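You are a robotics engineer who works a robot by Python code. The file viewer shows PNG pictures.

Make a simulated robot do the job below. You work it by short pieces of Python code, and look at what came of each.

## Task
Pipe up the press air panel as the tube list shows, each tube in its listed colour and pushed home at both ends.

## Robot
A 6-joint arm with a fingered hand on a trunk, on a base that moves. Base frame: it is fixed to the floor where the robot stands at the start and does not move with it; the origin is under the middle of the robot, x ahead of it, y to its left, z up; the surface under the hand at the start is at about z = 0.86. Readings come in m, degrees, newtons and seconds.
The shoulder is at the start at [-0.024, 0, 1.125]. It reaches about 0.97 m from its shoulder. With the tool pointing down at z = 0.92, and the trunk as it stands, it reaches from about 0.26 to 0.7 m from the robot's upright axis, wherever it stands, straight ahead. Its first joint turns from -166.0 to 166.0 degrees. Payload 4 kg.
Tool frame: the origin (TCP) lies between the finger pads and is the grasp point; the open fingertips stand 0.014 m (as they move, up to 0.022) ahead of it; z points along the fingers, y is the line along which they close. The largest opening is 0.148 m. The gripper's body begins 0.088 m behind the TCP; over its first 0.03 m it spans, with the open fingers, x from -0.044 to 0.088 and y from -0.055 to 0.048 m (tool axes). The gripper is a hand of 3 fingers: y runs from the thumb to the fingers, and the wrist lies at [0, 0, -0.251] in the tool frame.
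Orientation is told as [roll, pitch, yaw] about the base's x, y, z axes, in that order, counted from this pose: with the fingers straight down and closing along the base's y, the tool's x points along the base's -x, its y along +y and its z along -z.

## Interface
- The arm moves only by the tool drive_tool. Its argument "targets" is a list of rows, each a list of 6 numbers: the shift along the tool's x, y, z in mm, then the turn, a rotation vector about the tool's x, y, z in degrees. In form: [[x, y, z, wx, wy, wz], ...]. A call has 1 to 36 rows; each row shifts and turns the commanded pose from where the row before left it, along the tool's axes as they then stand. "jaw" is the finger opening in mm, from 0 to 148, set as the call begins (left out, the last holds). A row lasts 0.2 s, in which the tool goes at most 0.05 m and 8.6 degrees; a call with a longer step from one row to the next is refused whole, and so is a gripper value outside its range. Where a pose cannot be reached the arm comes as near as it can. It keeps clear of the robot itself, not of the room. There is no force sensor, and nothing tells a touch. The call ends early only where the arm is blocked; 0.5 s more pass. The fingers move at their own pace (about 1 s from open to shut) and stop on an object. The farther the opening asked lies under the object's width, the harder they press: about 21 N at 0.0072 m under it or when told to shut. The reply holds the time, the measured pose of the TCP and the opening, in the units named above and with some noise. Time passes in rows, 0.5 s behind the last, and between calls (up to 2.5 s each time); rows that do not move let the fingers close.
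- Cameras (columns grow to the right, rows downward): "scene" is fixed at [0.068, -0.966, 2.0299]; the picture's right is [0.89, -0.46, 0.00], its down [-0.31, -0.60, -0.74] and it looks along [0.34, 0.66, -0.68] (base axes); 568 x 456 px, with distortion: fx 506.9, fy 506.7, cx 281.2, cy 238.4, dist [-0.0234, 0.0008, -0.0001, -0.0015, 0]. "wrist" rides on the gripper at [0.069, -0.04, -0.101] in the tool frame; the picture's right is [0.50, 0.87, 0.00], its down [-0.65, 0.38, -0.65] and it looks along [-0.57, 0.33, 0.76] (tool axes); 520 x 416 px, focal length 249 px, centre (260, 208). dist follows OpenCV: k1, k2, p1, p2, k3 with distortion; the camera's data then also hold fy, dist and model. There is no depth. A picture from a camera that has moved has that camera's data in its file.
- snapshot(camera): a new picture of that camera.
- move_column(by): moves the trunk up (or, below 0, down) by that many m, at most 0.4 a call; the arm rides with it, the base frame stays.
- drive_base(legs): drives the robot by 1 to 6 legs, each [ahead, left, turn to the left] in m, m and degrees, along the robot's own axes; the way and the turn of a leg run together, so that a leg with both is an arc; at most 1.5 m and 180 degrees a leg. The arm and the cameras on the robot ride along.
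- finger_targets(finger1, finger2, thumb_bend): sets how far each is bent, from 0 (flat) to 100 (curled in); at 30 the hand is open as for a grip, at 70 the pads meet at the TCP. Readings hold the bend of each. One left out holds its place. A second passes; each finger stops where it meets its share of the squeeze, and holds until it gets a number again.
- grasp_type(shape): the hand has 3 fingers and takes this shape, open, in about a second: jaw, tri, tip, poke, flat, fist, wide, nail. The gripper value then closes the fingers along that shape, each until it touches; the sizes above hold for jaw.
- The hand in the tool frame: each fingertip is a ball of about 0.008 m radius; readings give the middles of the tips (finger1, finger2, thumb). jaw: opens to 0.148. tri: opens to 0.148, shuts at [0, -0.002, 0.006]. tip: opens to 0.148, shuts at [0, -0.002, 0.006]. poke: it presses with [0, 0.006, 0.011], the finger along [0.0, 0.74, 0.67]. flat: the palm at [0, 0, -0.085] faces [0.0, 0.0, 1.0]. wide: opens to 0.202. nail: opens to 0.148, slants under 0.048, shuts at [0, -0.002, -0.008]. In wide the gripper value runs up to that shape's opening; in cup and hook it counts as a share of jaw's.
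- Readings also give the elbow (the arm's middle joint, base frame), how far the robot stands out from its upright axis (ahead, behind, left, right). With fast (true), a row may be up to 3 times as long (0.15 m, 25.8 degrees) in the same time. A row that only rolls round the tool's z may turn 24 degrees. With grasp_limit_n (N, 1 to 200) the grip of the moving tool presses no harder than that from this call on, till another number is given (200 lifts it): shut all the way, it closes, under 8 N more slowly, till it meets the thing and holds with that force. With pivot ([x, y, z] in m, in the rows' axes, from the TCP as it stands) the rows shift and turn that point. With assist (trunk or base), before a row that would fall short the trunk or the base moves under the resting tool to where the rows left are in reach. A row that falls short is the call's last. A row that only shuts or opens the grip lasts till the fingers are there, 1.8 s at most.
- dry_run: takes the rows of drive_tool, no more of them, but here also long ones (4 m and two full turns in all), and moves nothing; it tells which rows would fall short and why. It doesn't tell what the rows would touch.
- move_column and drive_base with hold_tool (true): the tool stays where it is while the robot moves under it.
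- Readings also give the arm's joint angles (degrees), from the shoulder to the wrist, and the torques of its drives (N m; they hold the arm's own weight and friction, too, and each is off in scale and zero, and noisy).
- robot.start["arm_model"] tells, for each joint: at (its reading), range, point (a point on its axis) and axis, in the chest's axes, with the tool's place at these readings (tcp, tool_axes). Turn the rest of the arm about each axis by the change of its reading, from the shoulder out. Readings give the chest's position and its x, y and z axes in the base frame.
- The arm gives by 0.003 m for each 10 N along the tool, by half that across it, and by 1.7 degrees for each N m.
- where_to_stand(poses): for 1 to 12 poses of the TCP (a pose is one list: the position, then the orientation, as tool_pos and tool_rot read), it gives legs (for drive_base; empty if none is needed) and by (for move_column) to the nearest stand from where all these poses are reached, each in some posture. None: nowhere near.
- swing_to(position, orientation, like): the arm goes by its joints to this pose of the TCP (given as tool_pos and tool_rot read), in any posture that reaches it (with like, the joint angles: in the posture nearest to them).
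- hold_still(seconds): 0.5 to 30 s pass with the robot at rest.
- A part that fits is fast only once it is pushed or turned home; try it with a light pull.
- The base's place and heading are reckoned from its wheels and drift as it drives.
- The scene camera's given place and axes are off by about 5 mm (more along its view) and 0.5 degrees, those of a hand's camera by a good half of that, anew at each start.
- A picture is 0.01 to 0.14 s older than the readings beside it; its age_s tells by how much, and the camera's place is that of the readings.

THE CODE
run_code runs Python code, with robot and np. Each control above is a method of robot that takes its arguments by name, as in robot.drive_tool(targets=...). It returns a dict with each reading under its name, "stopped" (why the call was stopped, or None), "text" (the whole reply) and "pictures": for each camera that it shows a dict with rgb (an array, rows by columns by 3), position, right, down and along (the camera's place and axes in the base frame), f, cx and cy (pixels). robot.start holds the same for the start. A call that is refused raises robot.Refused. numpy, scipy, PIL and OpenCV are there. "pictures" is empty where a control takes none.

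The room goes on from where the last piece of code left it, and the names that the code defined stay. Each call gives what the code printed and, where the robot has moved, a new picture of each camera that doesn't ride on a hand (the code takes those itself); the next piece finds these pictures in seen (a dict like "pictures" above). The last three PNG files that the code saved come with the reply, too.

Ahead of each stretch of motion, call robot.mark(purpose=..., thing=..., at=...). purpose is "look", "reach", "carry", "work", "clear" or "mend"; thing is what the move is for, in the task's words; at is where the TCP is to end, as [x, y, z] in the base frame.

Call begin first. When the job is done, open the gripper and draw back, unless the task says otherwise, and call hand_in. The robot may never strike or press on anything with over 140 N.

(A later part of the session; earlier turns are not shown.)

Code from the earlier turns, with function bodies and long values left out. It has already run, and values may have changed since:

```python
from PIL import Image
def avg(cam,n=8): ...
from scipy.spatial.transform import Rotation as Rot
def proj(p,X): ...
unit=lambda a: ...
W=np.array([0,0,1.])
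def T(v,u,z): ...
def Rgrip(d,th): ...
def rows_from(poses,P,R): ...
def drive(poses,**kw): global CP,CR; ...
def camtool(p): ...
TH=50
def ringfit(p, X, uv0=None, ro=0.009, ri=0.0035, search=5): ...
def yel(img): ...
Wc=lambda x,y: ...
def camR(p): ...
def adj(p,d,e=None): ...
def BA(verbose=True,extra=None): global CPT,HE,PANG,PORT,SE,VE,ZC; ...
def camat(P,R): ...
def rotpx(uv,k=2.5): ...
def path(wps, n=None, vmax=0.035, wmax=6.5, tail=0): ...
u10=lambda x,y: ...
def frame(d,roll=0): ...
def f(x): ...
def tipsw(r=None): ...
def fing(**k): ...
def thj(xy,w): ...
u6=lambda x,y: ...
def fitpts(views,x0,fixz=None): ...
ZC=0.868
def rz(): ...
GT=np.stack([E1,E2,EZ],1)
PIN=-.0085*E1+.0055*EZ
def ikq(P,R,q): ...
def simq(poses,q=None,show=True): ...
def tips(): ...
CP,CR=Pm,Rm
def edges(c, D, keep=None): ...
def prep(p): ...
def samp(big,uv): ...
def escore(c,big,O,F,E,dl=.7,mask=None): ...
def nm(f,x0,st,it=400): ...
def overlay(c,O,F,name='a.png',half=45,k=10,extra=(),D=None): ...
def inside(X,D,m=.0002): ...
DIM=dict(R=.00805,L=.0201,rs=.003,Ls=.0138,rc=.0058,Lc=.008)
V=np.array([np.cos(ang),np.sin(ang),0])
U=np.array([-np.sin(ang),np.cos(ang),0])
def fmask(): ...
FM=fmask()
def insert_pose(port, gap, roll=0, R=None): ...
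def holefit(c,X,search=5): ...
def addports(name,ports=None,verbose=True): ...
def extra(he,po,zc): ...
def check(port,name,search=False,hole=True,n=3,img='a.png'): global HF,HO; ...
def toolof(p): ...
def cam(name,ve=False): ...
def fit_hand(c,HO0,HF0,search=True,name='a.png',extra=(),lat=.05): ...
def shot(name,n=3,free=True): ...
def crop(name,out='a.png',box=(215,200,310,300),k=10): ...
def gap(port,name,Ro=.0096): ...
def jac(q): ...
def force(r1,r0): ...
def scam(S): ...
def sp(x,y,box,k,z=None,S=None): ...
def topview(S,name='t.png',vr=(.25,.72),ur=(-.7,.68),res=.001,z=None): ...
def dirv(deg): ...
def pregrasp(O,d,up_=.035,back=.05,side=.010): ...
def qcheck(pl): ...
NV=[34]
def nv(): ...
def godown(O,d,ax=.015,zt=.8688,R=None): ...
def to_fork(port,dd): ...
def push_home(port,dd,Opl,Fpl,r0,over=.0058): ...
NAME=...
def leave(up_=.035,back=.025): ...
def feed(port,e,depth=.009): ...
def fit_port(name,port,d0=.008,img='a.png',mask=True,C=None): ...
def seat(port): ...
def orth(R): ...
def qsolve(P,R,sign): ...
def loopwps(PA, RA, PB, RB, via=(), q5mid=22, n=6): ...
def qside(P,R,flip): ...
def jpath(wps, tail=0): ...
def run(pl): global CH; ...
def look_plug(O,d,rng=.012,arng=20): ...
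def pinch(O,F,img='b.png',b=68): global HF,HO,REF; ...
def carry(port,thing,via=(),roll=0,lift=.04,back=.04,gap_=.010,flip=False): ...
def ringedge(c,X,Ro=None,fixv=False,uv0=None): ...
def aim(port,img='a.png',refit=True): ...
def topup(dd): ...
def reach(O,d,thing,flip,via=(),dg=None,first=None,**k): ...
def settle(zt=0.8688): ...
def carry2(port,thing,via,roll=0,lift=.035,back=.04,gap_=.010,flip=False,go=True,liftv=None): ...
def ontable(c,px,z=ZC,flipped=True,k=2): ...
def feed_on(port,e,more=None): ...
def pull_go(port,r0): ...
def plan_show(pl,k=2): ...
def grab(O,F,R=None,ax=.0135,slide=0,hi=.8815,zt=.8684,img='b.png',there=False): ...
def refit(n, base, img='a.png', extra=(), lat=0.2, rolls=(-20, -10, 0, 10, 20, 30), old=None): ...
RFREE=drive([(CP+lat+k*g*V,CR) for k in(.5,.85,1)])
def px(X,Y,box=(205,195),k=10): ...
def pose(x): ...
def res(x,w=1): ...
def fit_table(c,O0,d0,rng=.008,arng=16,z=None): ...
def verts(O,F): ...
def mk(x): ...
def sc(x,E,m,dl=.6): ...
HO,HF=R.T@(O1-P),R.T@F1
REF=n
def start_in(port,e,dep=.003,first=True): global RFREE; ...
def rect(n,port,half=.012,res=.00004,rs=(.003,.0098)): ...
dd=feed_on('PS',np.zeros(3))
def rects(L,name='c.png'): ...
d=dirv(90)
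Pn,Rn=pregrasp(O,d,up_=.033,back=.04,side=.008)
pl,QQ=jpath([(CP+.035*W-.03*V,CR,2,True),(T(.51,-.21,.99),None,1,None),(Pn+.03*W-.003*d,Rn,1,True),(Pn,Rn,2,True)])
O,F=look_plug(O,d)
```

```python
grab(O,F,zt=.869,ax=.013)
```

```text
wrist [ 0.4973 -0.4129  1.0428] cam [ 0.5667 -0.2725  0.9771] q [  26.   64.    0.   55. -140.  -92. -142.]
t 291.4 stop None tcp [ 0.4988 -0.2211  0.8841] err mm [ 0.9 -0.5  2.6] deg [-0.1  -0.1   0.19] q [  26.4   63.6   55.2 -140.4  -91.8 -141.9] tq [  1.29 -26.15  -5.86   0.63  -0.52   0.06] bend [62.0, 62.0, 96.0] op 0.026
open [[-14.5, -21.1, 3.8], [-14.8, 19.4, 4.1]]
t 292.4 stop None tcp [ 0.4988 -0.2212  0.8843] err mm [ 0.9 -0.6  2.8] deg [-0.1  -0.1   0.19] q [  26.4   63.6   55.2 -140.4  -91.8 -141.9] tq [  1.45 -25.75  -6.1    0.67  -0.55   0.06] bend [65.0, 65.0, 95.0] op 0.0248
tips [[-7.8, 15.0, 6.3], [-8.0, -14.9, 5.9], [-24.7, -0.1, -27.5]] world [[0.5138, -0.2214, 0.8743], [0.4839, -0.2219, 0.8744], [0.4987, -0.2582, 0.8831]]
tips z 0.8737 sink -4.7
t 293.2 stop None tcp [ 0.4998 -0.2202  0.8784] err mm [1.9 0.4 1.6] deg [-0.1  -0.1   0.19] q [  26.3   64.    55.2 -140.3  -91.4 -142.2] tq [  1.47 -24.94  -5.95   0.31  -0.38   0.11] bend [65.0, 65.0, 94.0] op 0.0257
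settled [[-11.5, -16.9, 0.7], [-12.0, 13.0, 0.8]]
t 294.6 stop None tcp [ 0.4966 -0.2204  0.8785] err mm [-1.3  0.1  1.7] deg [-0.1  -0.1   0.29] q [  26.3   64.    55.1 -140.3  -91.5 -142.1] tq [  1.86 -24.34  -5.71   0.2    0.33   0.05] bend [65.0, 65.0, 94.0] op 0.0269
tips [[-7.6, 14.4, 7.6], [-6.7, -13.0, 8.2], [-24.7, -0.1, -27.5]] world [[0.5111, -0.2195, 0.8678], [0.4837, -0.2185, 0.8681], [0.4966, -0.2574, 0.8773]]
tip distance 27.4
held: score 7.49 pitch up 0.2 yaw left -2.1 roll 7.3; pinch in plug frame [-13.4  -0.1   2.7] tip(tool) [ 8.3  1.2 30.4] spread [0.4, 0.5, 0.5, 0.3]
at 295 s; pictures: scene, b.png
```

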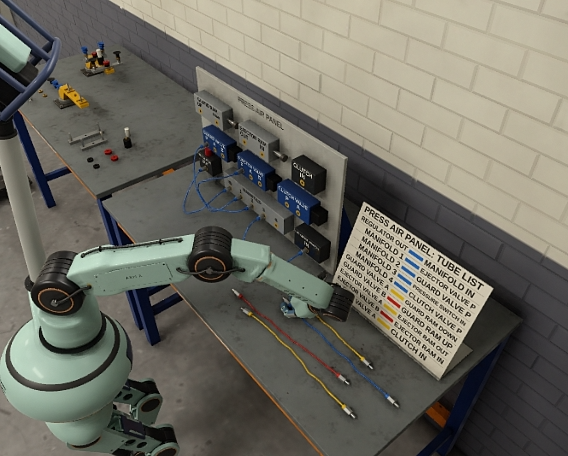

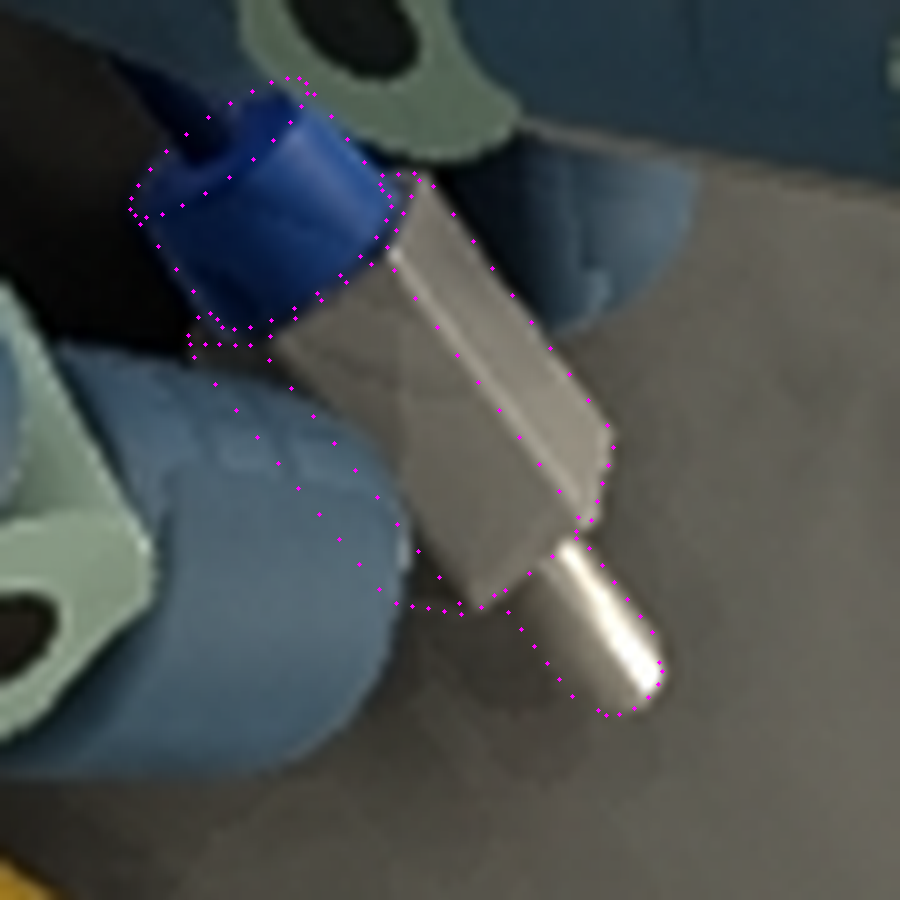

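```python
def polish(n,HO0,HF0,pri=.03,tries=8,show=True):
    # edge fit of the held plug from several near starts, with weak priors only
    c=cam(n);P,R=c['T'];big=prep(c);O0,F0=P+R@HO0,R@HF0;t=np.array(c['r']['fingertips']);mid=P+R@(t[0]+t[1])/2;lt=unit(R@(t[1]-t[0]));Fn=R@Rgrip([1,0,0],TH).T
    los=unit(O0-c['position'])
    def pose(x):
        F=F0@Rot.from_rotvec(x[3:]).as_matrix();return O0-.012*F0[:,0]+F0@x[:3]+.012*F[:,0],F
    def mk(x):
        O,F=pose(x);E=edges((c['position']-O)@F,DIM);uv=np.round(proj(c,O+E[0]@F.T)).astype(int);return E,(1.-FM[uv[:,1],uv[:,0]])
    def sc(x,E,m,dl=.6):
        O,F=pose(x);q=O+F[:,0]*((mid-O)@F[:,0]);return escore(c,big,O,F,E,dl,m)-pri*((((mid-q)@lt+.0005)/.0008)**2+(x[4]/.06)**2+(x[5]/.06)**2)
    out=[];rs=np.random.RandomState(0)
    for i in range(tries):
        x=rs.randn(6)*([.0003]*3+[.04,.02,.02])*(i>0);x[:3]+=F0.T@los*.002*((i%3)-1)*(i>0)
        for it in range(2):E,m=mk(x);x,s=nm(lambda y:sc(y,E,m),x,[.0003]*3+[.03,.015,.015],500)
        out.append((s,x))
    out.sort(key=lambda t:-t[0])
    for s,x in out[:4]*show:
        O,F=pose(x);a=Fn.T@F[:,0];print(' %.2f pitch %.1f yaw %.1f'%(s,np.degrees(a[2]),np.degrees(a[1])),np.round((mid-O)@(Fn@frame(a))*1000,1),np.round(R.T@(O+.0138*F[:,0]-P)@GT*1000,1))
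    w=np.exp((np.array([s for s,x in out])-out[0][0])/.08);O,F=pose(w@np.array([x for s,x in out])/w.sum());return R.T@(O-P),R.T@F
def aim2(port):
    global HO,HF,REF
    n=nv();shot(n,8);h=refit(n,(HO,HF,REF));HO,HF=polish(n,*h);REF=n
    return aim(port,refit=False)
Pi,Ri=insert_pose('M4',.010,12)
pl,QQ=jpath([(CP+.035*W,CR,2,True),(T(.485,-.12,.975),None,1,None),(T(.52,-.02,.97),None,1,None),(Pi-.04*V,Ri,1,True),(Pi,Ri,2.5,True)],tail=1)
robot.mark(purpose='carry',thing='blue tube, first end to '+NAME['M4'],at=[float(x) for x in Pi])
run(pl);tips();e=aim2('M4')
S=avg('scene',3);topview(S)
```

```text
rows 23 q min [  -7.   23.   56. -140.  -92. -153.] max [  30.   63.  131.  -26.  -27. -141.] end [  -7.   28.  118.  -28.  -27. -150.] pitch [40. 38. 30. 25. 26. 33. 38. 39.]
t 299.7 stop None tcp [0.5988 0.0076 0.9532] err mm [-1.1 -1.3 -0.1] deg [-0.1   0.1  -0.25] q [  -7.2   28.5  118.5  -28.   -27.1 -150.8] tq [ -0.33 -18.71  -4.54   0.29  -0.82   0.03] bend [63.0, 65.0, 96.0] op 0.0263
tips [[-10.2, 15.5, 8.8], [-9.5, -11.8, 7.5], [-24.7, -0.1, -27.5]] world [[0.5994, -0.0048, 0.9368], [0.598, 0.0216, 0.9438], [0.5619, 0.0068, 0.9519]]
score 6.59 pitch 0.4 yaw -1.5 roll 20 pinch [-13.2  -1.4   3.1] tip(tool) [ 5.1  1.8 30.9]
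score 6.58 pitch 0.1 yaw -1.6 roll 19 pinch [-13.   -1.    2.6] tip(tool) [ 5.3  2.2 30.4]
score 6.58 pitch 0.4 yaw -1.8 roll 19 pinch [-13.2  -1.2   2.9] tip(tool) [ 5.3  2.1 30.7]
score 6.53 pitch 0.2 yaw -1.5 roll 19 pinch [-13.3  -1.4   3.1] tip(tool) [ 5.1  1.9 31. ]
 6.34 pitch 0.7 yaw -1.8 [-13.5  -1.    3.9] [ 5.   1.7 31.4]
 6.34 pitch 0.3 yaw -1.6 [-13.3  -0.8   3.4] [ 5.1  1.8 31. ]
 6.33 pitch 0.2 yaw -1.5 [-13.4  -0.9   3.6] [ 4.9  1.7 31.3]
 6.32 pitch 0.7 yaw -1.8 [-13.5  -1.1   4. ] [ 5.   1.6 31.5]
W138 ring R 9.68 n 72 ring-map [-0.   1.3  1.1] size-plane -0.1 tip shift [0. 0. 0.] 
port - tip mm [12.19  1.41  4.62] axis left 0.2 up 0.4 deg
at 300 s; pictures: scene, a.png, t.png
```

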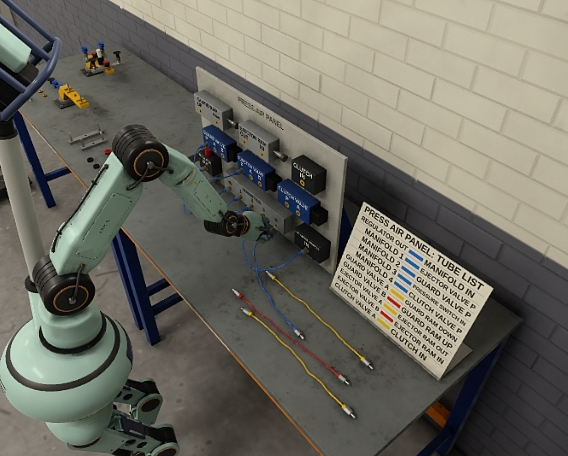

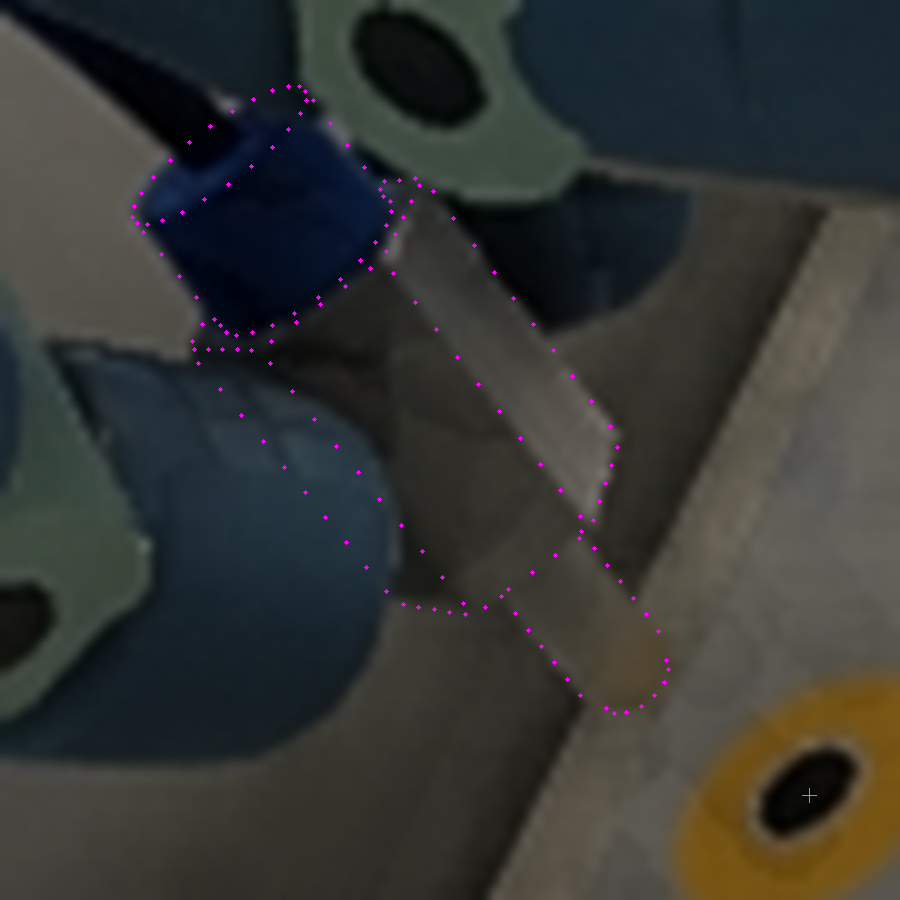

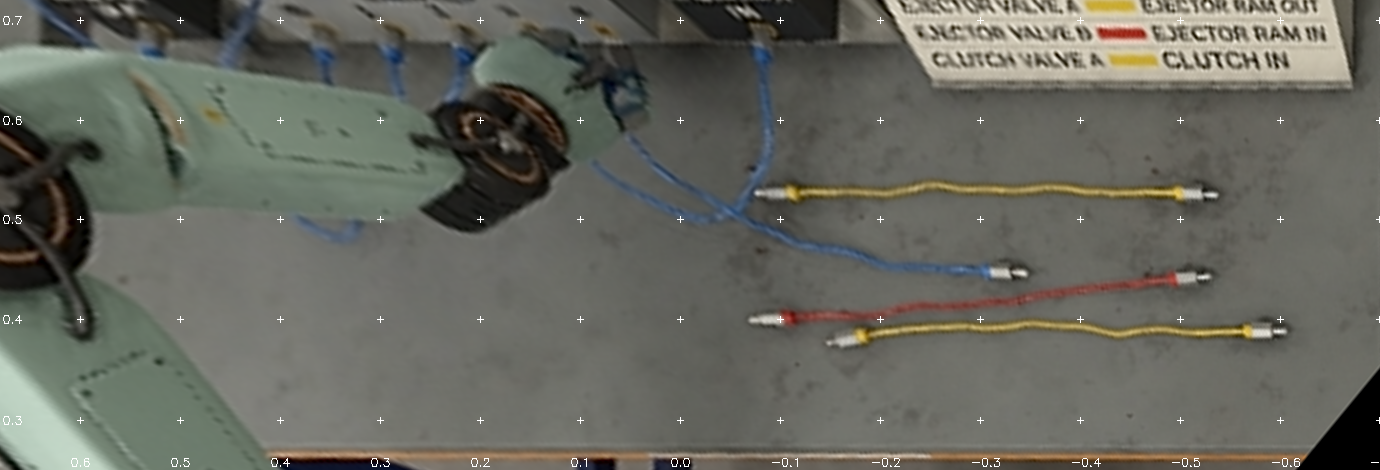

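```python
def start_in(port,e,dep=.0025,first=True):
    global RFREE,FIN
    if first:
        robot.mark(purpose='work',thing='push the tube home in '+NAME[port],at=[float(x) for x in CP+e+.009*V])
        lat=e-(e@V)*V;g=e@V-.0018
        RFREE=drive([(CP+lat+k*g*V,CR) for k in((.5,.85,1) if g>.004 else (.3,1))])
    e=aim(port,'c.png',refit=False);n0='W%d'%NV[0];lat=(e-(e@V)*V)*.7;assert np.linalg.norm(lat)<.003
    g=e@V+dep
    r=drive([(CP+lat+k*V,CR) for k in(g*.35,g)]);FIN=force(r,RFREE);print('force',np.round(FIN,1));tips()
    e=aim(port,'b.png',refit=False)
    Image.fromarray(np.hstack([rect(n0,port),rect('W%d'%NV[0],port)])).save('a.png');return e
e=start_in('M4',e)
```

```text
t 300.8 stop None tcp [0.612  0.0108 0.9575] err mm [ 1.7  0.5 -0.4] deg [-0.2   0.   -0.17] q [  -7.7   28.9  116.3  -29.   -25.3 -149.3] tq [ -0.26 -19.28  -4.49   0.27  -0.88   0.05] bend [63.0, 65.0, 95.0] op 0.0264
W139 ring R 9.72 n 65 ring-map [-0.1  0.8  0.9] size-plane -0.4 tip shift [0. 0. 0.] 
port - tip mm [ 0.44 -1.41  0.  ] axis left 0.2 up 0.4 deg
t 301.9 stop None tcp [0.6143 0.009  0.9581] err mm [ 1.1 -0.3  0.2] deg [-0.2   0.   -0.27] q [  -7.6   28.9  115.8  -29.6  -24.9 -148.7] tq [ -0.35 -18.48  -5.45   0.1   -1.02   0.1 ] bend [63.0, 65.0, 96.0] op 0.0263
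force [ 2.8  0.8 -1.7]
tips [[-11.9, 15.2, 8.7], [-10.7, -12.5, 7.9], [-24.7, -0.1, -27.5]] world [[0.6138, -0.0029, 0.9406], [0.613, 0.0239, 0.9477], [0.5774, 0.0081, 0.9568]]
W140 ring R 9.73 n 65 ring-map [-0.2 -0.1  0.6] size-plane -0.5 tip shift [0. 0. 0.] 
port - tip mm [-2.46 -0.64 -1.14] axis left 0.2 up 0.4 deg
W139 [ 0.52  0.58 -0.63]
W140 [ 0.5   0.59 -0.64]
at 302 s; pictures: scene, c.png, b.png, a.png
```

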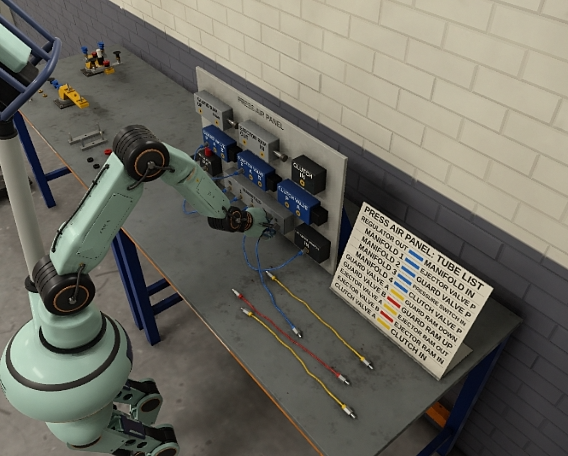

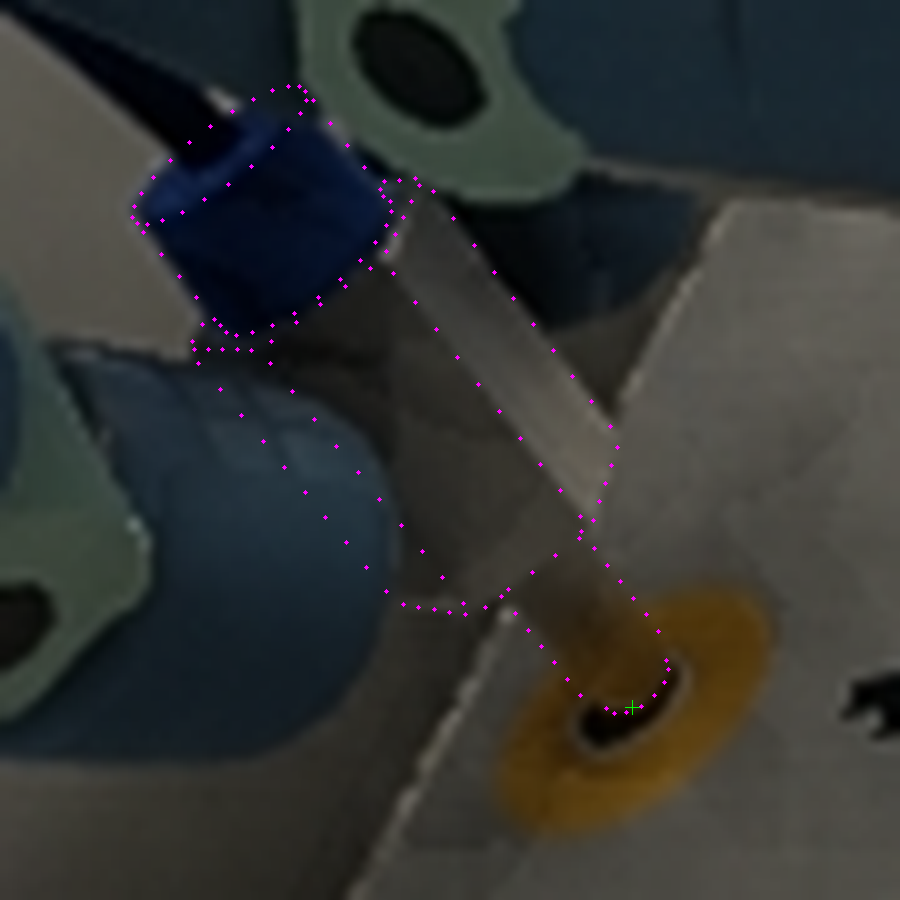

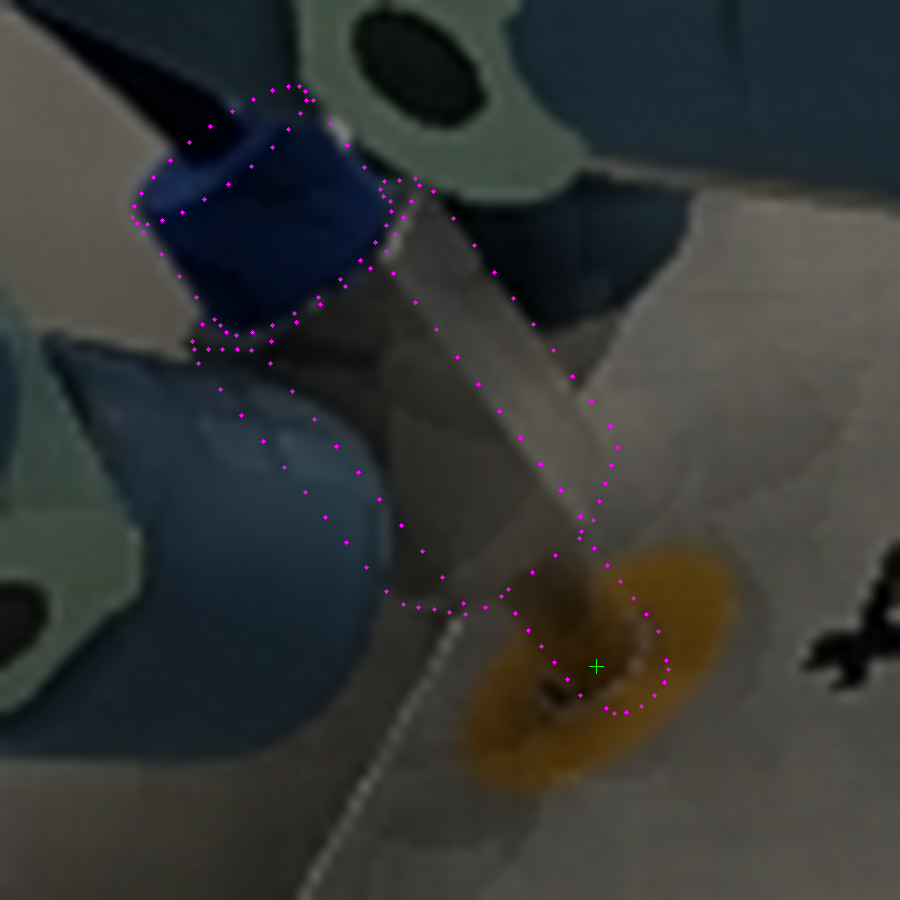

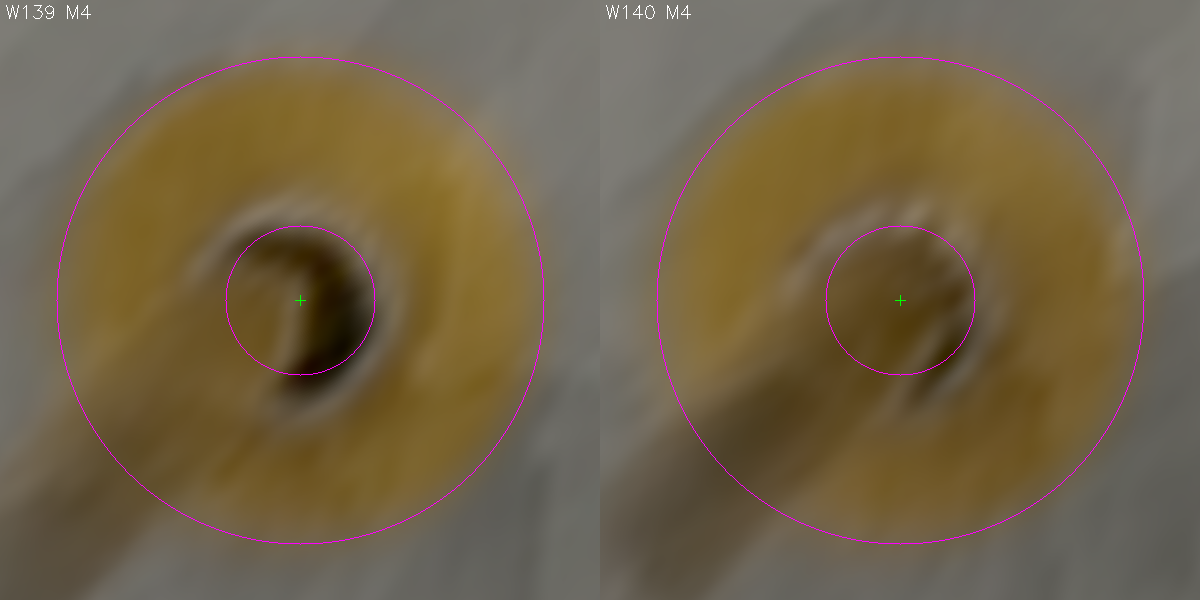

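```python
dd=feed_on('M4',e)
if .004<dd<.0082: S=seat('M4')
```

```text
W140 shoulder off face 11.4 mm roll,pitch,yaw [20.1  0.6 -1.3] score 6.40 pinch in plug [-14.4  -1.4   3.1] ring-map [-0.   0.   0.4]
t 302.9 stop None tcp [0.6167 0.0097 0.9581] err mm [-2.7  0.8  0.9] deg [-0.2   0.2  -0.03] q [  -7.6   29.3  114.9  -30.4  -24.3 -147.9] tq [ -0.61 -19.8   -7.34   0.3   -1.25   0.1 ] bend [63.0, 65.0, 95.0] op 0.0257
fed 6.2 force [ 6.2  0.5 -2.1]
tips [[-12.5, 14.7, 8.3], [-11.8, -11.9, 7.8], [-24.7, -0.1, -27.5]] world [[0.6155, -0.0017, 0.9405], [0.6146, 0.0242, 0.9468], [0.5798, 0.0087, 0.9569]]
W141 shoulder off face 9.1 mm roll,pitch,yaw [19.8 -0.2 -1. ] score 6.51 pinch in plug [-14.   -1.5   3.4] ring-map [-0.   1.4 -0.2]
at 303 s; pictures: scene, c.png, a.png
```

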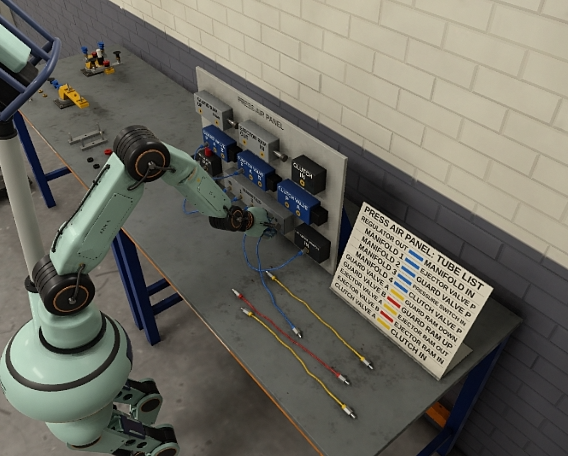

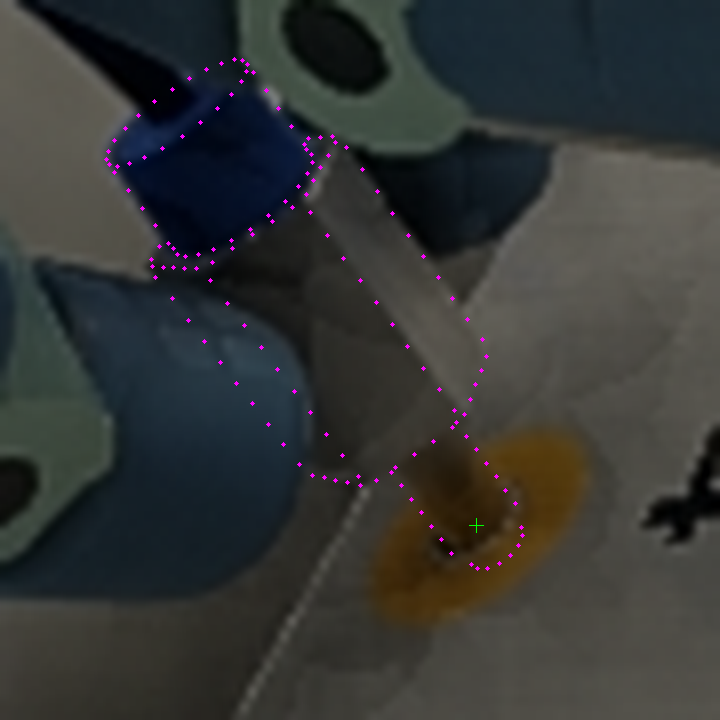

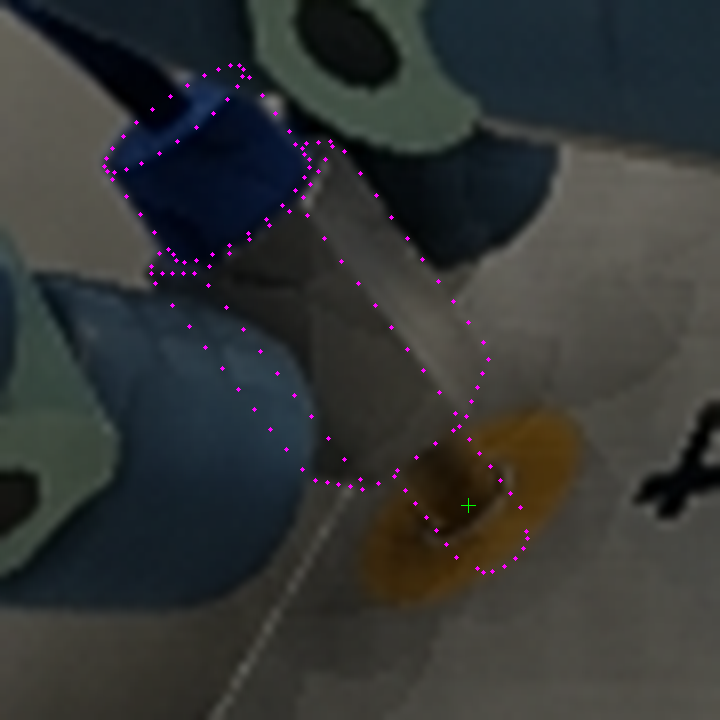

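```python
r=drive([(CP+.0009*W,CR),(CP+.0016*W,CR)]);print('force',np.round(force(r,RFREE),1));tips()
n=nv();shot(n,3,free=False);dd=fit_port(n,'M4')[0]
```

```text
t 303.3 stop None tcp [0.6167 0.0097 0.9581] err mm [-2.7  0.8 -0.7] deg [-0.2   0.2  -0.03] q [  -7.6   29.3  114.9  -30.4  -24.3 -147.9] tq [ -0.52 -19.9   -7.05   0.29  -1.37   0.07] bend [63.0, 65.0, 96.0] op 0.0257
force [ 5.3  0.5 -1.1]
tips [[-12.5, 14.7, 8.3], [-11.8, -11.9, 7.8], [-24.7, -0.1, -27.5]] world [[0.6155, -0.0017, 0.9405], [0.6146, 0.0242, 0.9468], [0.5798, 0.0087, 0.9569]]
W142 shoulder off face 8.9 mm roll,pitch,yaw [18.  -0.7 -1.5] score 6.22 pinch in plug [-14.1  -1.6   3.8] ring-map [-0.   1.5 -0.2]
at 303 s; pictures: scene, a.png
```

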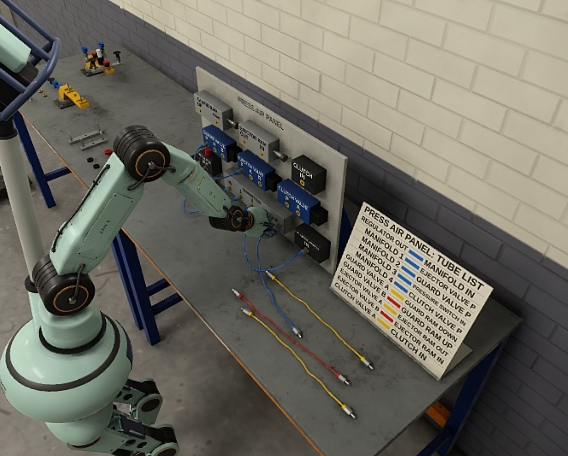

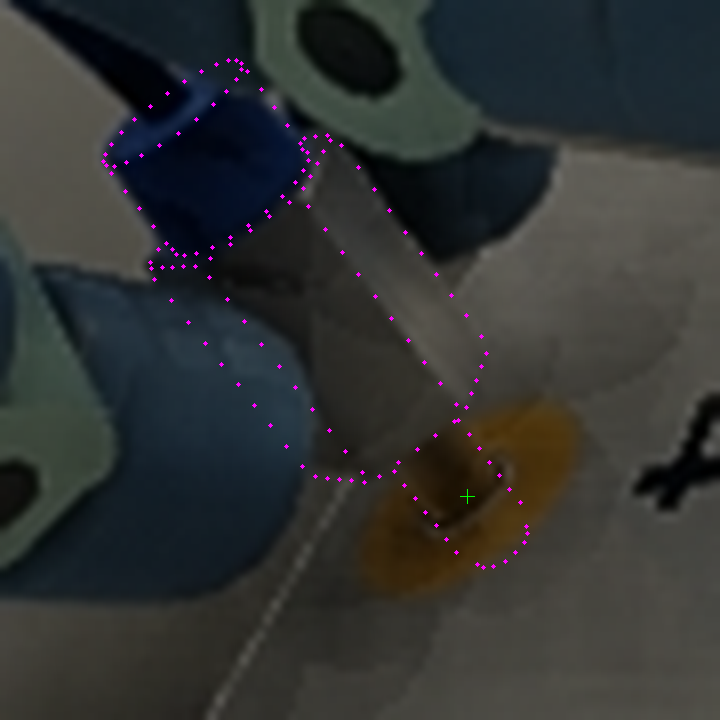

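```python
r=drive([(CP+.0008*V+.0006*W,CR),(CP+.0016*V+.001*W,CR)]);print('force',np.round(force(r,RFREE),1));tips()
n=nv();shot(n,3,free=False);dd=fit_port(n,'M4')[0]
```

```text
t 303.9 stop None tcp [0.6175 0.0094 0.9602] err mm [-3.6  0.5  0.4] deg [-0.21  0.29 -0.11] q [  -7.7   29.2  114.5  -30.7  -23.9 -147.5] tq [ -0.64 -19.63  -6.88   0.19  -1.32   0.09] bend [63.0, 65.0, 96.0] op 0.0256
force [ 4.9  0.9 -1.3]
tips [[-12.5, 14.7, 8.3], [-11.8, -11.9, 7.8], [-24.7, -0.1, -27.5]] world [[0.6162, -0.0019, 0.9426], [0.6153, 0.0239, 0.9489], [0.5805, 0.0085, 0.9591]]
W143 shoulder off face 7.8 mm roll,pitch,yaw [19.5  2.2 -1.6] score 6.72 pinch in plug [-14.8  -3.2   5.5] ring-map [-0.   2.9 -1.3]
at 304 s; pictures: scene, a.png
```

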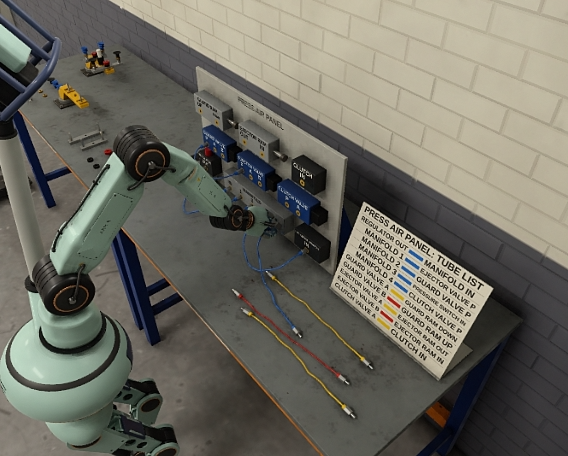

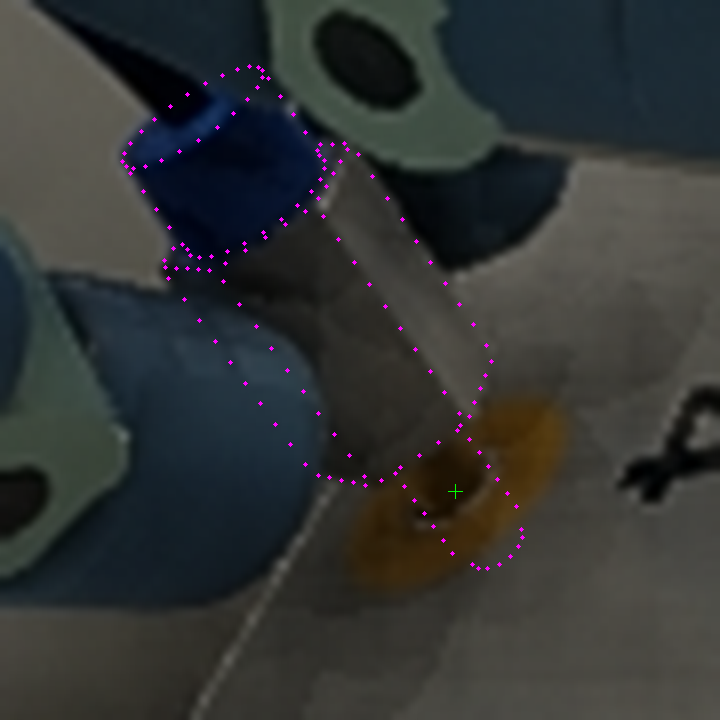

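```python
S=seat('M4')
```

```text
t 305.0 stop None tcp [0.6202 0.0098 0.9615] err mm [-0.8  0.8  1.7] deg [-0.2   0.1  -0.15] q [  -7.7   29.3  114.3  -30.5  -24.  -147.6] tq [ -0.01 -18.99  -5.2    0.15  -0.75   0.05] bend [62.0, 62.0, 95.0] op 0.0266
tips [[-10.5, 20.4, 5.4], [-10.8, -19.3, 6.2], [-24.7, -0.1, -27.5]] world [[0.6182, -0.0079, 0.9461], [0.6173, 0.0311, 0.9534], [0.5833, 0.0089, 0.9602]]
W144 shoulder off face 7.3 mm roll,pitch,yaw [-39.7  -4.8   2.7] score 6.14 pinch in plug [-12.2   0.5   9.3] ring-map [-0.   1.   0.9]
to fork [-28.5   0.1 -13. ]
t 306.0 stop None tcp [0.592  0.0088 0.9468] err mm [-0.6 -0.3  0. ] deg [-0.2   0.1  -0.15] q [  -7.2   28.8  119.8  -26.7  -28.5 -152.3] tq [ -0.24 -17.68  -4.97   0.05  -0.74   0.13] bend [62.0, 62.0, 96.0] op 0.0265
t 307.3 stop None tcp [0.5919 0.0087 0.9467] err mm [-0.7 -0.4 -0.1] deg [-0.2   0.1  -0.15] q [  -7.1   28.8  119.8  -26.8  -28.5 -152.3] tq [ -0.09 -18.76  -5.18   0.2   -0.95   0.08] bend [68.0, 69.0, 98.0] op 0.0269
tips [[-4.7, 9.1, 7.0], [-5.5, -8.9, 6.7], [-24.8, -0.4, -29.5]] world [[0.5945, 0.0015, 0.9369], [0.5931, 0.0192, 0.9402], [0.5533, 0.0078, 0.9467]]
W145 shoulder off face 6.8 mm roll,pitch,yaw [17.9 -4.8  1.4] score 5.76 pinch in plug [-37.8  -1.6   1.6] ring-map [-0.   1.8  0.4]
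t 308.7 stop None tcp [0.6006 0.01   0.9478] err mm [-7.4  0.9  1. ] deg [-0.11  0.4  -0.09] q [  -7.5   29.5  117.7  -27.7  -26.7 -150.9] tq [  0.15 -23.23 -12.34   0.94  -3.33   0.08] bend [69.0, 70.0, 96.0] op 0.0302
push 15.4 mm, force [12.9 -1.3  4.9]
tips [[-3.2, 7.9, 5.9], [-2.7, -7.1, 5.5], [-24.7, -0.3, -32.3]] world [[0.6033, 0.0036, 0.9401], [0.6028, 0.0182, 0.9438], [0.56, 0.0085, 0.9498]]
W146 shoulder off face 0.2 mm roll,pitch,yaw [17.6 -0.5 -0.5] score 5.64 pinch in plug [-35.7  -1.9   0.5] ring-map [-0.   1.5  0.3]
t 309.7 stop None tcp [0.5969 0.0095 0.9458] err mm [ 1.   0.4 -1. ] deg [-0.2   0.1   0.05] q [  -7.4   29.   119.   -26.6  -28.  -152.1] tq [ -0.62 -18.6   -3.31   0.13  -0.52   0.02] bend [69.0, 69.0, 94.0] op 0.0289
pull [-4.7 -0.3  2.4]
t 311.1 stop None tcp [0.5948 0.0096 0.9475] err mm [-1.2  0.5  0.7] deg [-0.2   0.   -0.17] q [  -7.4   28.9  119.3  -26.7  -28.  -152.1] tq [ -0.17 -18.17  -4.65   0.15  -0.82   0.09] bend [62.0, 62.0, 94.0] op 0.0272
tips [[-11.6, 19.7, 6.2], [-12.2, -20.5, 6.1], [-25.5, -0.2, -28.9]] world [[0.5927, -0.0071, 0.9309], [0.5909, 0.0323, 0.9387], [0.5563, 0.0087, 0.9465]]
W147 shoulder off face -0.2 mm roll,pitch,yaw [18.1  0.2 -0.4] score 5.69 pinch in plug [-46.6   0.   -6.3] ring-map [-0.   1.2  0.3]
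at 311 s; pictures: scene, b.png, a.png, t.png
```

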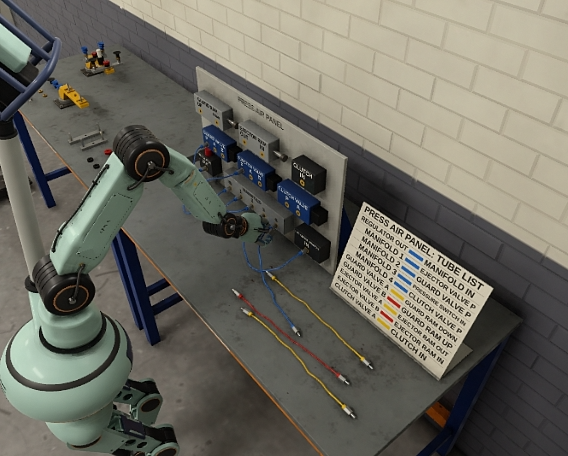

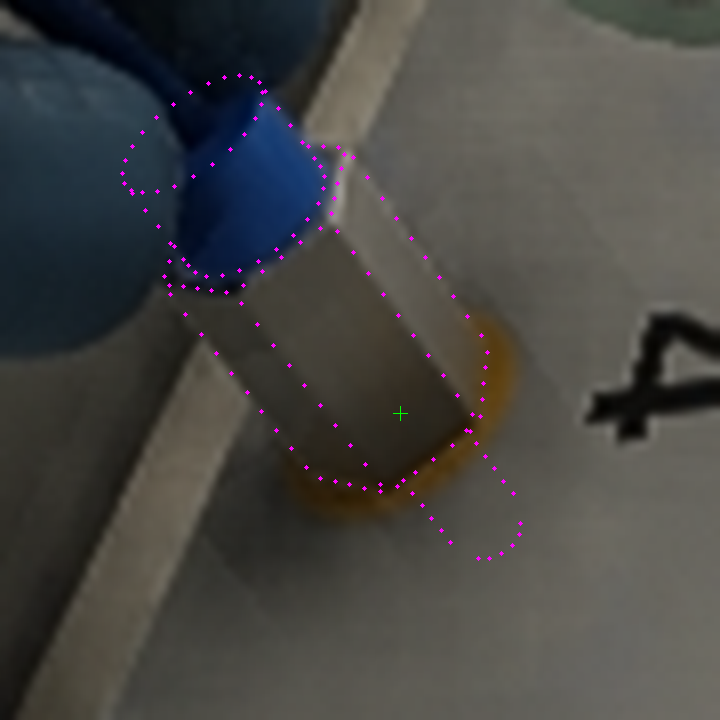

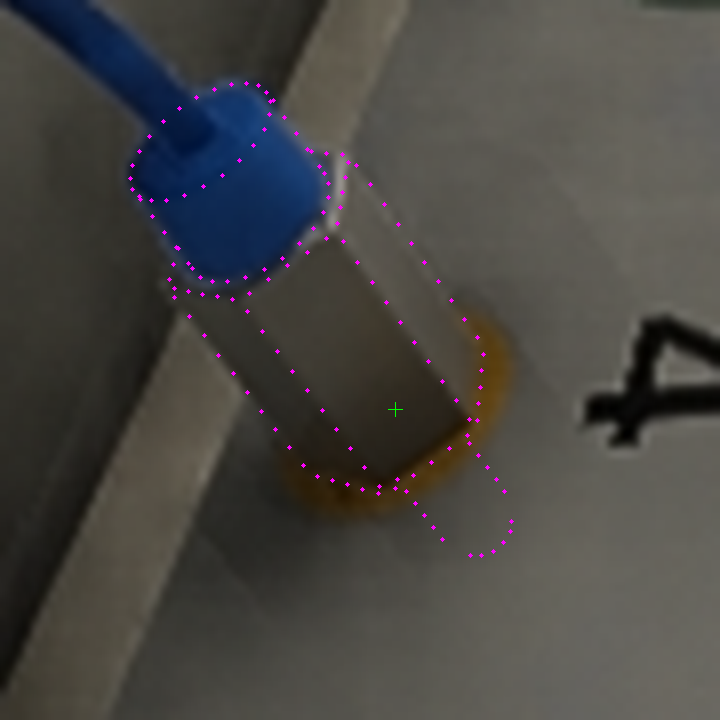

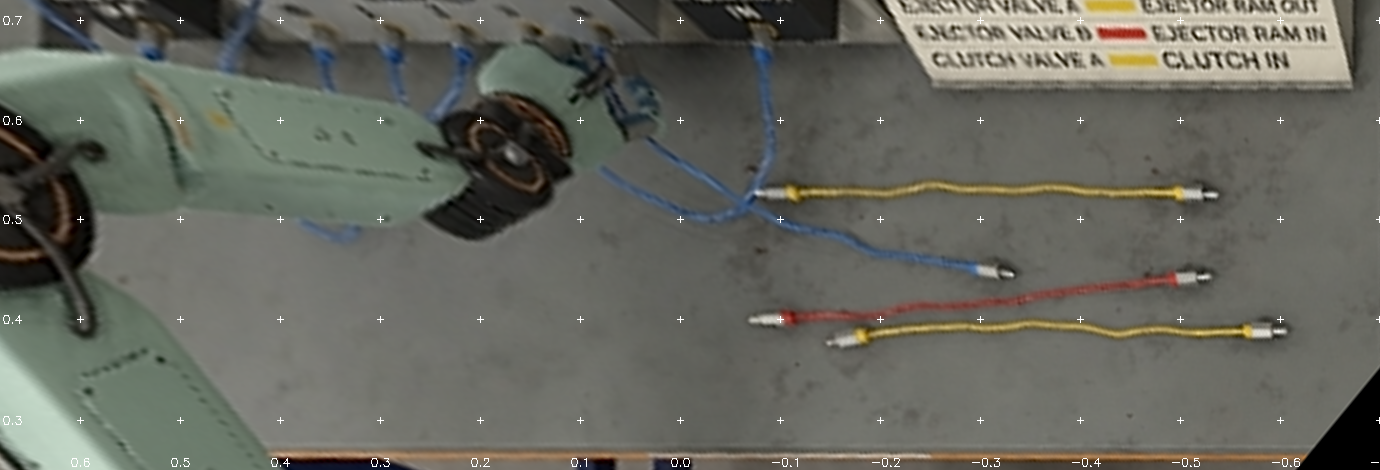

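```python
O=T(.447,-.320,ZC);d=dirv(-99)
Pn,Rn=pregrasp(O,d,up_=.033,back=.045,side=.008)
pl,QQ=jpath([(CP+.04*W-.03*V-.004*U,CR,2,True),(T(.49,-.11,1.0),None,1,None),(Pn+.035*W-.005*d,Rn,1,False),(Pn,Rn,2,False)])
robot.mark(purpose='reach',thing='blue tube, second end',at=[float(x) for x in O-.014*d+.013*W])
run(pl);O,F=look_plug(O,d)
for ro,fl in((-25,False),(-15,False),(0,True),(12,True)):
    Pi,Ri=insert_pose('CP',.0,ro);print(ro,fl,np.round(qside(Pi,Ri,fl)))
```

```text
rows 26 q min [  -7.   12.  103.  -67.  -28. -151.] max [ -3.  40. 125. -28.  58. -37.] end [ -3.  40. 103. -67.  57. -37.] pitch [39. 40. 48. 56. 61. 59. 52. 42. 40.]
t 316.7 stop None tcp [ 0.4483 -0.2608  0.9102] err mm [ 0.2  0.9 -0.5] deg [0.02 0.1  0.11] q [ -3.5  39.8 102.5 -67.3  56.7 -37.1] tq [ -0.3  -21.28  -4.07  -0.4    0.68   0.09] bend [62.0, 62.0, 95.0] op 0.0261
plug [ 0.4488 -0.3202  0.8677] dir -99.9 roll 1.4 score 7.13
-25 False [ -16.   16.    0.  114. -115.   21.  -84.]
-15 False [ -12.   15.    0.  114. -124.   11.  -69.]
0 True [  -6.   14.    0.  113.  -55.   -7. -131.]
12 True [  -1.   16.    0.  112.  -79.  -18. -102.]
at 317 s; pictures: scene, w.png, a.png
```

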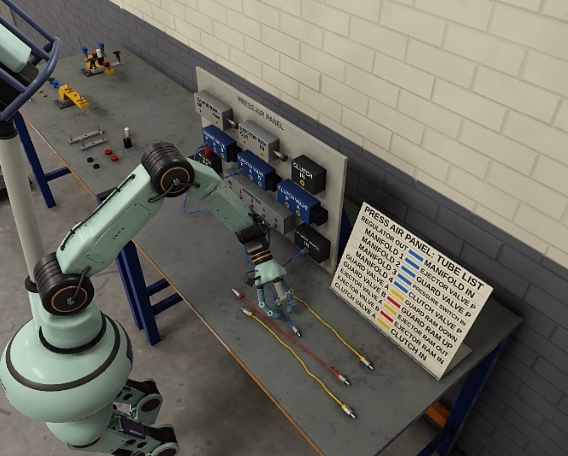

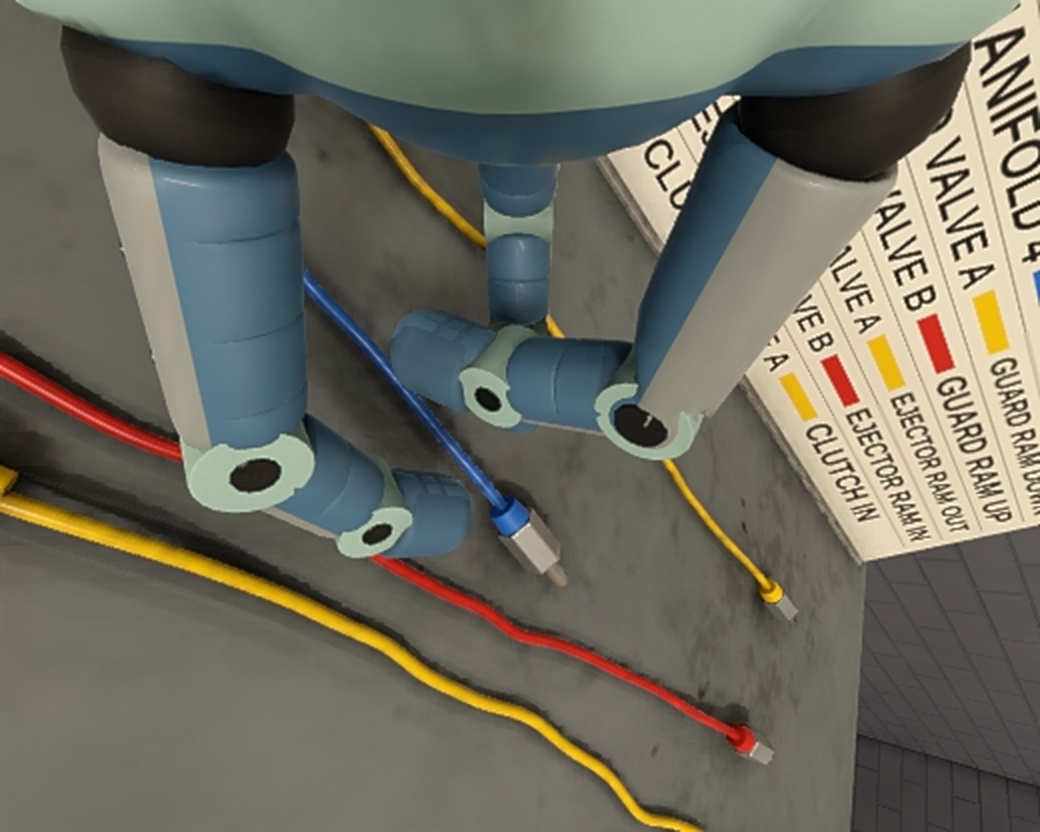

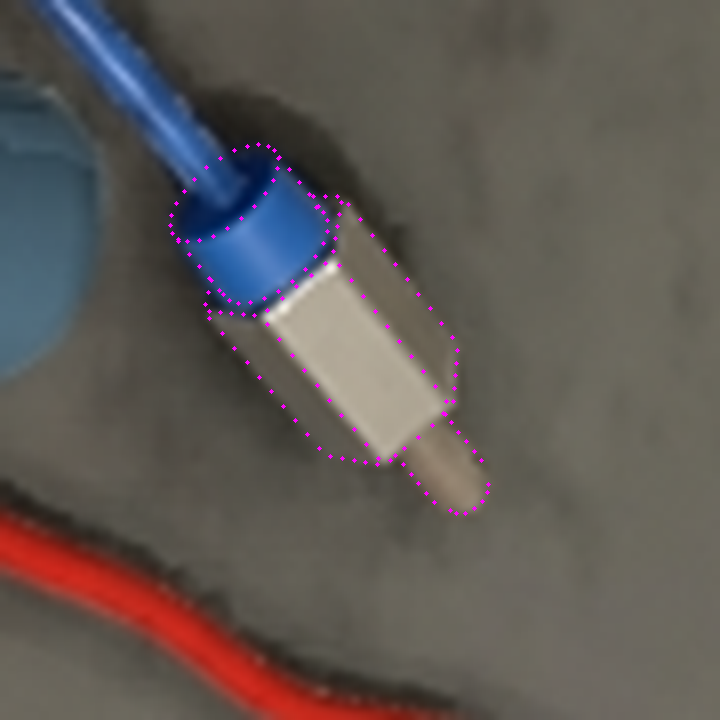

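```python
grab(O,F,zt=.8692,ax=.0135)
Pi,Ri=insert_pose('CP',.010,-25)
pl,QQ=jpath([(CP+.04*W,CR,2,False),(T(.47,-.19,1.02),None,1,None),(Pi-.045*V,Ri,1,False),(Pi,Ri,2.5,False)],tail=1)
plan_show(pl)
```

```text
wrist [ 0.484  -0.1187  1.0428] cam [ 0.3918 -0.2453  0.9771] q [  2.  44.   0.  99. -70.  54. -37.]
t 318.1 stop None tcp [ 0.4504 -0.3081  0.8823] err mm [-0.4  0.   0.8] deg [ 0.2  -0.03  0.13] q [  1.6  44.6  98.4 -70.3  53.9 -37.5] tq [ -0.02 -21.94  -4.19  -0.3    0.66   0.03] bend [62.0, 62.0, 95.0] op 0.0262
open [[-14.9, -20.1, 1.7], [-14.7, 19.4, 2.2]]
t 319.2 stop None tcp [ 0.4504 -0.3081  0.8824] err mm [-0.4  0.   0.9] deg [ 0.2  -0.03  0.13] q [  1.6  44.6  98.4 -70.3  53.9 -37.5] tq [  0.34 -21.87  -4.31  -0.33   0.78   0.07] bend [65.0, 65.0, 96.0] op 0.0251
tips [[-8.7, 15.6, 4.8], [-9.0, -14.7, 6.2], [-24.7, -0.5, -28.4]] world [[0.4354, -0.3035, 0.8727], [0.4651, -0.3095, 0.8715], [0.4573, -0.2711, 0.8819]]
tips z 0.8722 sink -3.0
t 320.0 stop None tcp [ 0.4508 -0.3087  0.8798] err mm [-0.1 -0.6  1.3] deg [ 0.2  -0.03  0.13] q [  1.6  44.8  98.3 -70.4  53.9 -37.2] tq [  0.08 -21.52  -4.46  -0.27   0.73   0.08] bend [65.0, 65.0, 96.0] op 0.0252
settled [[-12.3, -14.5, 2.0], [-12.6, 15.3, 1.9]]
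t 320.9 stop None tcp [ 0.4507 -0.3087  0.8799] err mm [-0.2 -0.6  1.4] deg [ 0.2  -0.03  0.13] q [  1.6  44.8  98.3 -70.4  53.9 -37.3] tq [  0.2  -21.06  -4.42  -0.3    0.63   0.1 ] bend [65.0, 65.0, 95.0] op 0.0277
tips [[-5.9, 13.8, 8.7], [-6.5, -13.1, 8.3], [-24.7, -0.5, -28.4]] world [[0.4367, -0.3091, 0.8698], [0.4633, -0.313, 0.8696], [0.4576, -0.2717, 0.8794]]
tip distance 26.9
held: score 7.33 pitch up 0.4 yaw left 0.6 roll 8.7; pinch in plug frame [-14.6   0.2   3.2] tip(tool) [ 9.8 -0.2 32.2] spread [0.2, 0.3, 0.4, 0.3]
rows 25 q min [ -17.   10.   99. -122.   24.  -78.] max [  2.  44. 128. -69.  55. -38.] end [ -17.   15.  117. -118.   24.  -78.] pitch [40. 40. 40. 40. 39. 38. 36. 36. 36.]
[ 0.451 -0.308  0.888] wrist [ 0.484 -0.119  1.049] cam [ 0.392 -0.245  0.983] dir -100 pitch 0
[ 0.451 -0.307  0.911] wrist [ 0.483 -0.117  1.072] cam [ 0.392 -0.244  1.007] dir -99 pitch 0
[ 0.454 -0.291  0.934] wrist [ 0.468 -0.099  1.094] cam [ 0.391 -0.236  1.031] dir -93 pitch 0
[ 0.458 -0.264  0.956] wrist [ 0.443 -0.072  1.117] cam [ 0.39  -0.222  1.057] dir -82 pitch 0
[ 0.463 -0.235  0.981] wrist [ 0.415 -0.048  1.141] cam [ 0.392 -0.207  1.084] dir -70 pitch 0
[ 0.468 -0.205  1.007] wrist [ 0.387 -0.028  1.166] cam [ 0.395 -0.189  1.113] dir -58 pitch 0
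[ 0.481 -0.17   1.027] wrist [ 0.367 -0.011  1.184] cam [ 0.41  -0.168  1.134] dir -45 pitch 0
[ 0.501 -0.133  1.04 ] wrist [0.359 0.004 1.195] cam [ 0.434 -0.141  1.149] dir -32 pitch 0
[ 0.52  -0.097  1.052] wrist [0.356 0.016 1.204] cam [ 0.459 -0.113  1.164] dir -20 pitch 0
[ 0.538 -0.064  1.063] wrist [0.357 0.026 1.213] cam [ 0.482 -0.084  1.178] dir -9 pitch 0
[ 0.557 -0.04   1.071] wrist [0.367 0.033 1.219] cam [ 0.505 -0.062  1.187] dir -2 pitch 0
[ 0.579 -0.037  1.073] wrist [0.389 0.034 1.22 ] cam [ 0.528 -0.058  1.189] dir -1 pitch 0
[ 0.598 -0.037  1.073] wrist [0.407 0.033 1.219] cam [ 0.546 -0.059  1.189] dir -1 pitch 0
[ 0.598 -0.037  1.073] wrist [0.407 0.033 1.219] cam [ 0.546 -0.059  1.189] dir -1 pitch 0
at 321 s; pictures: scene, b.png
```

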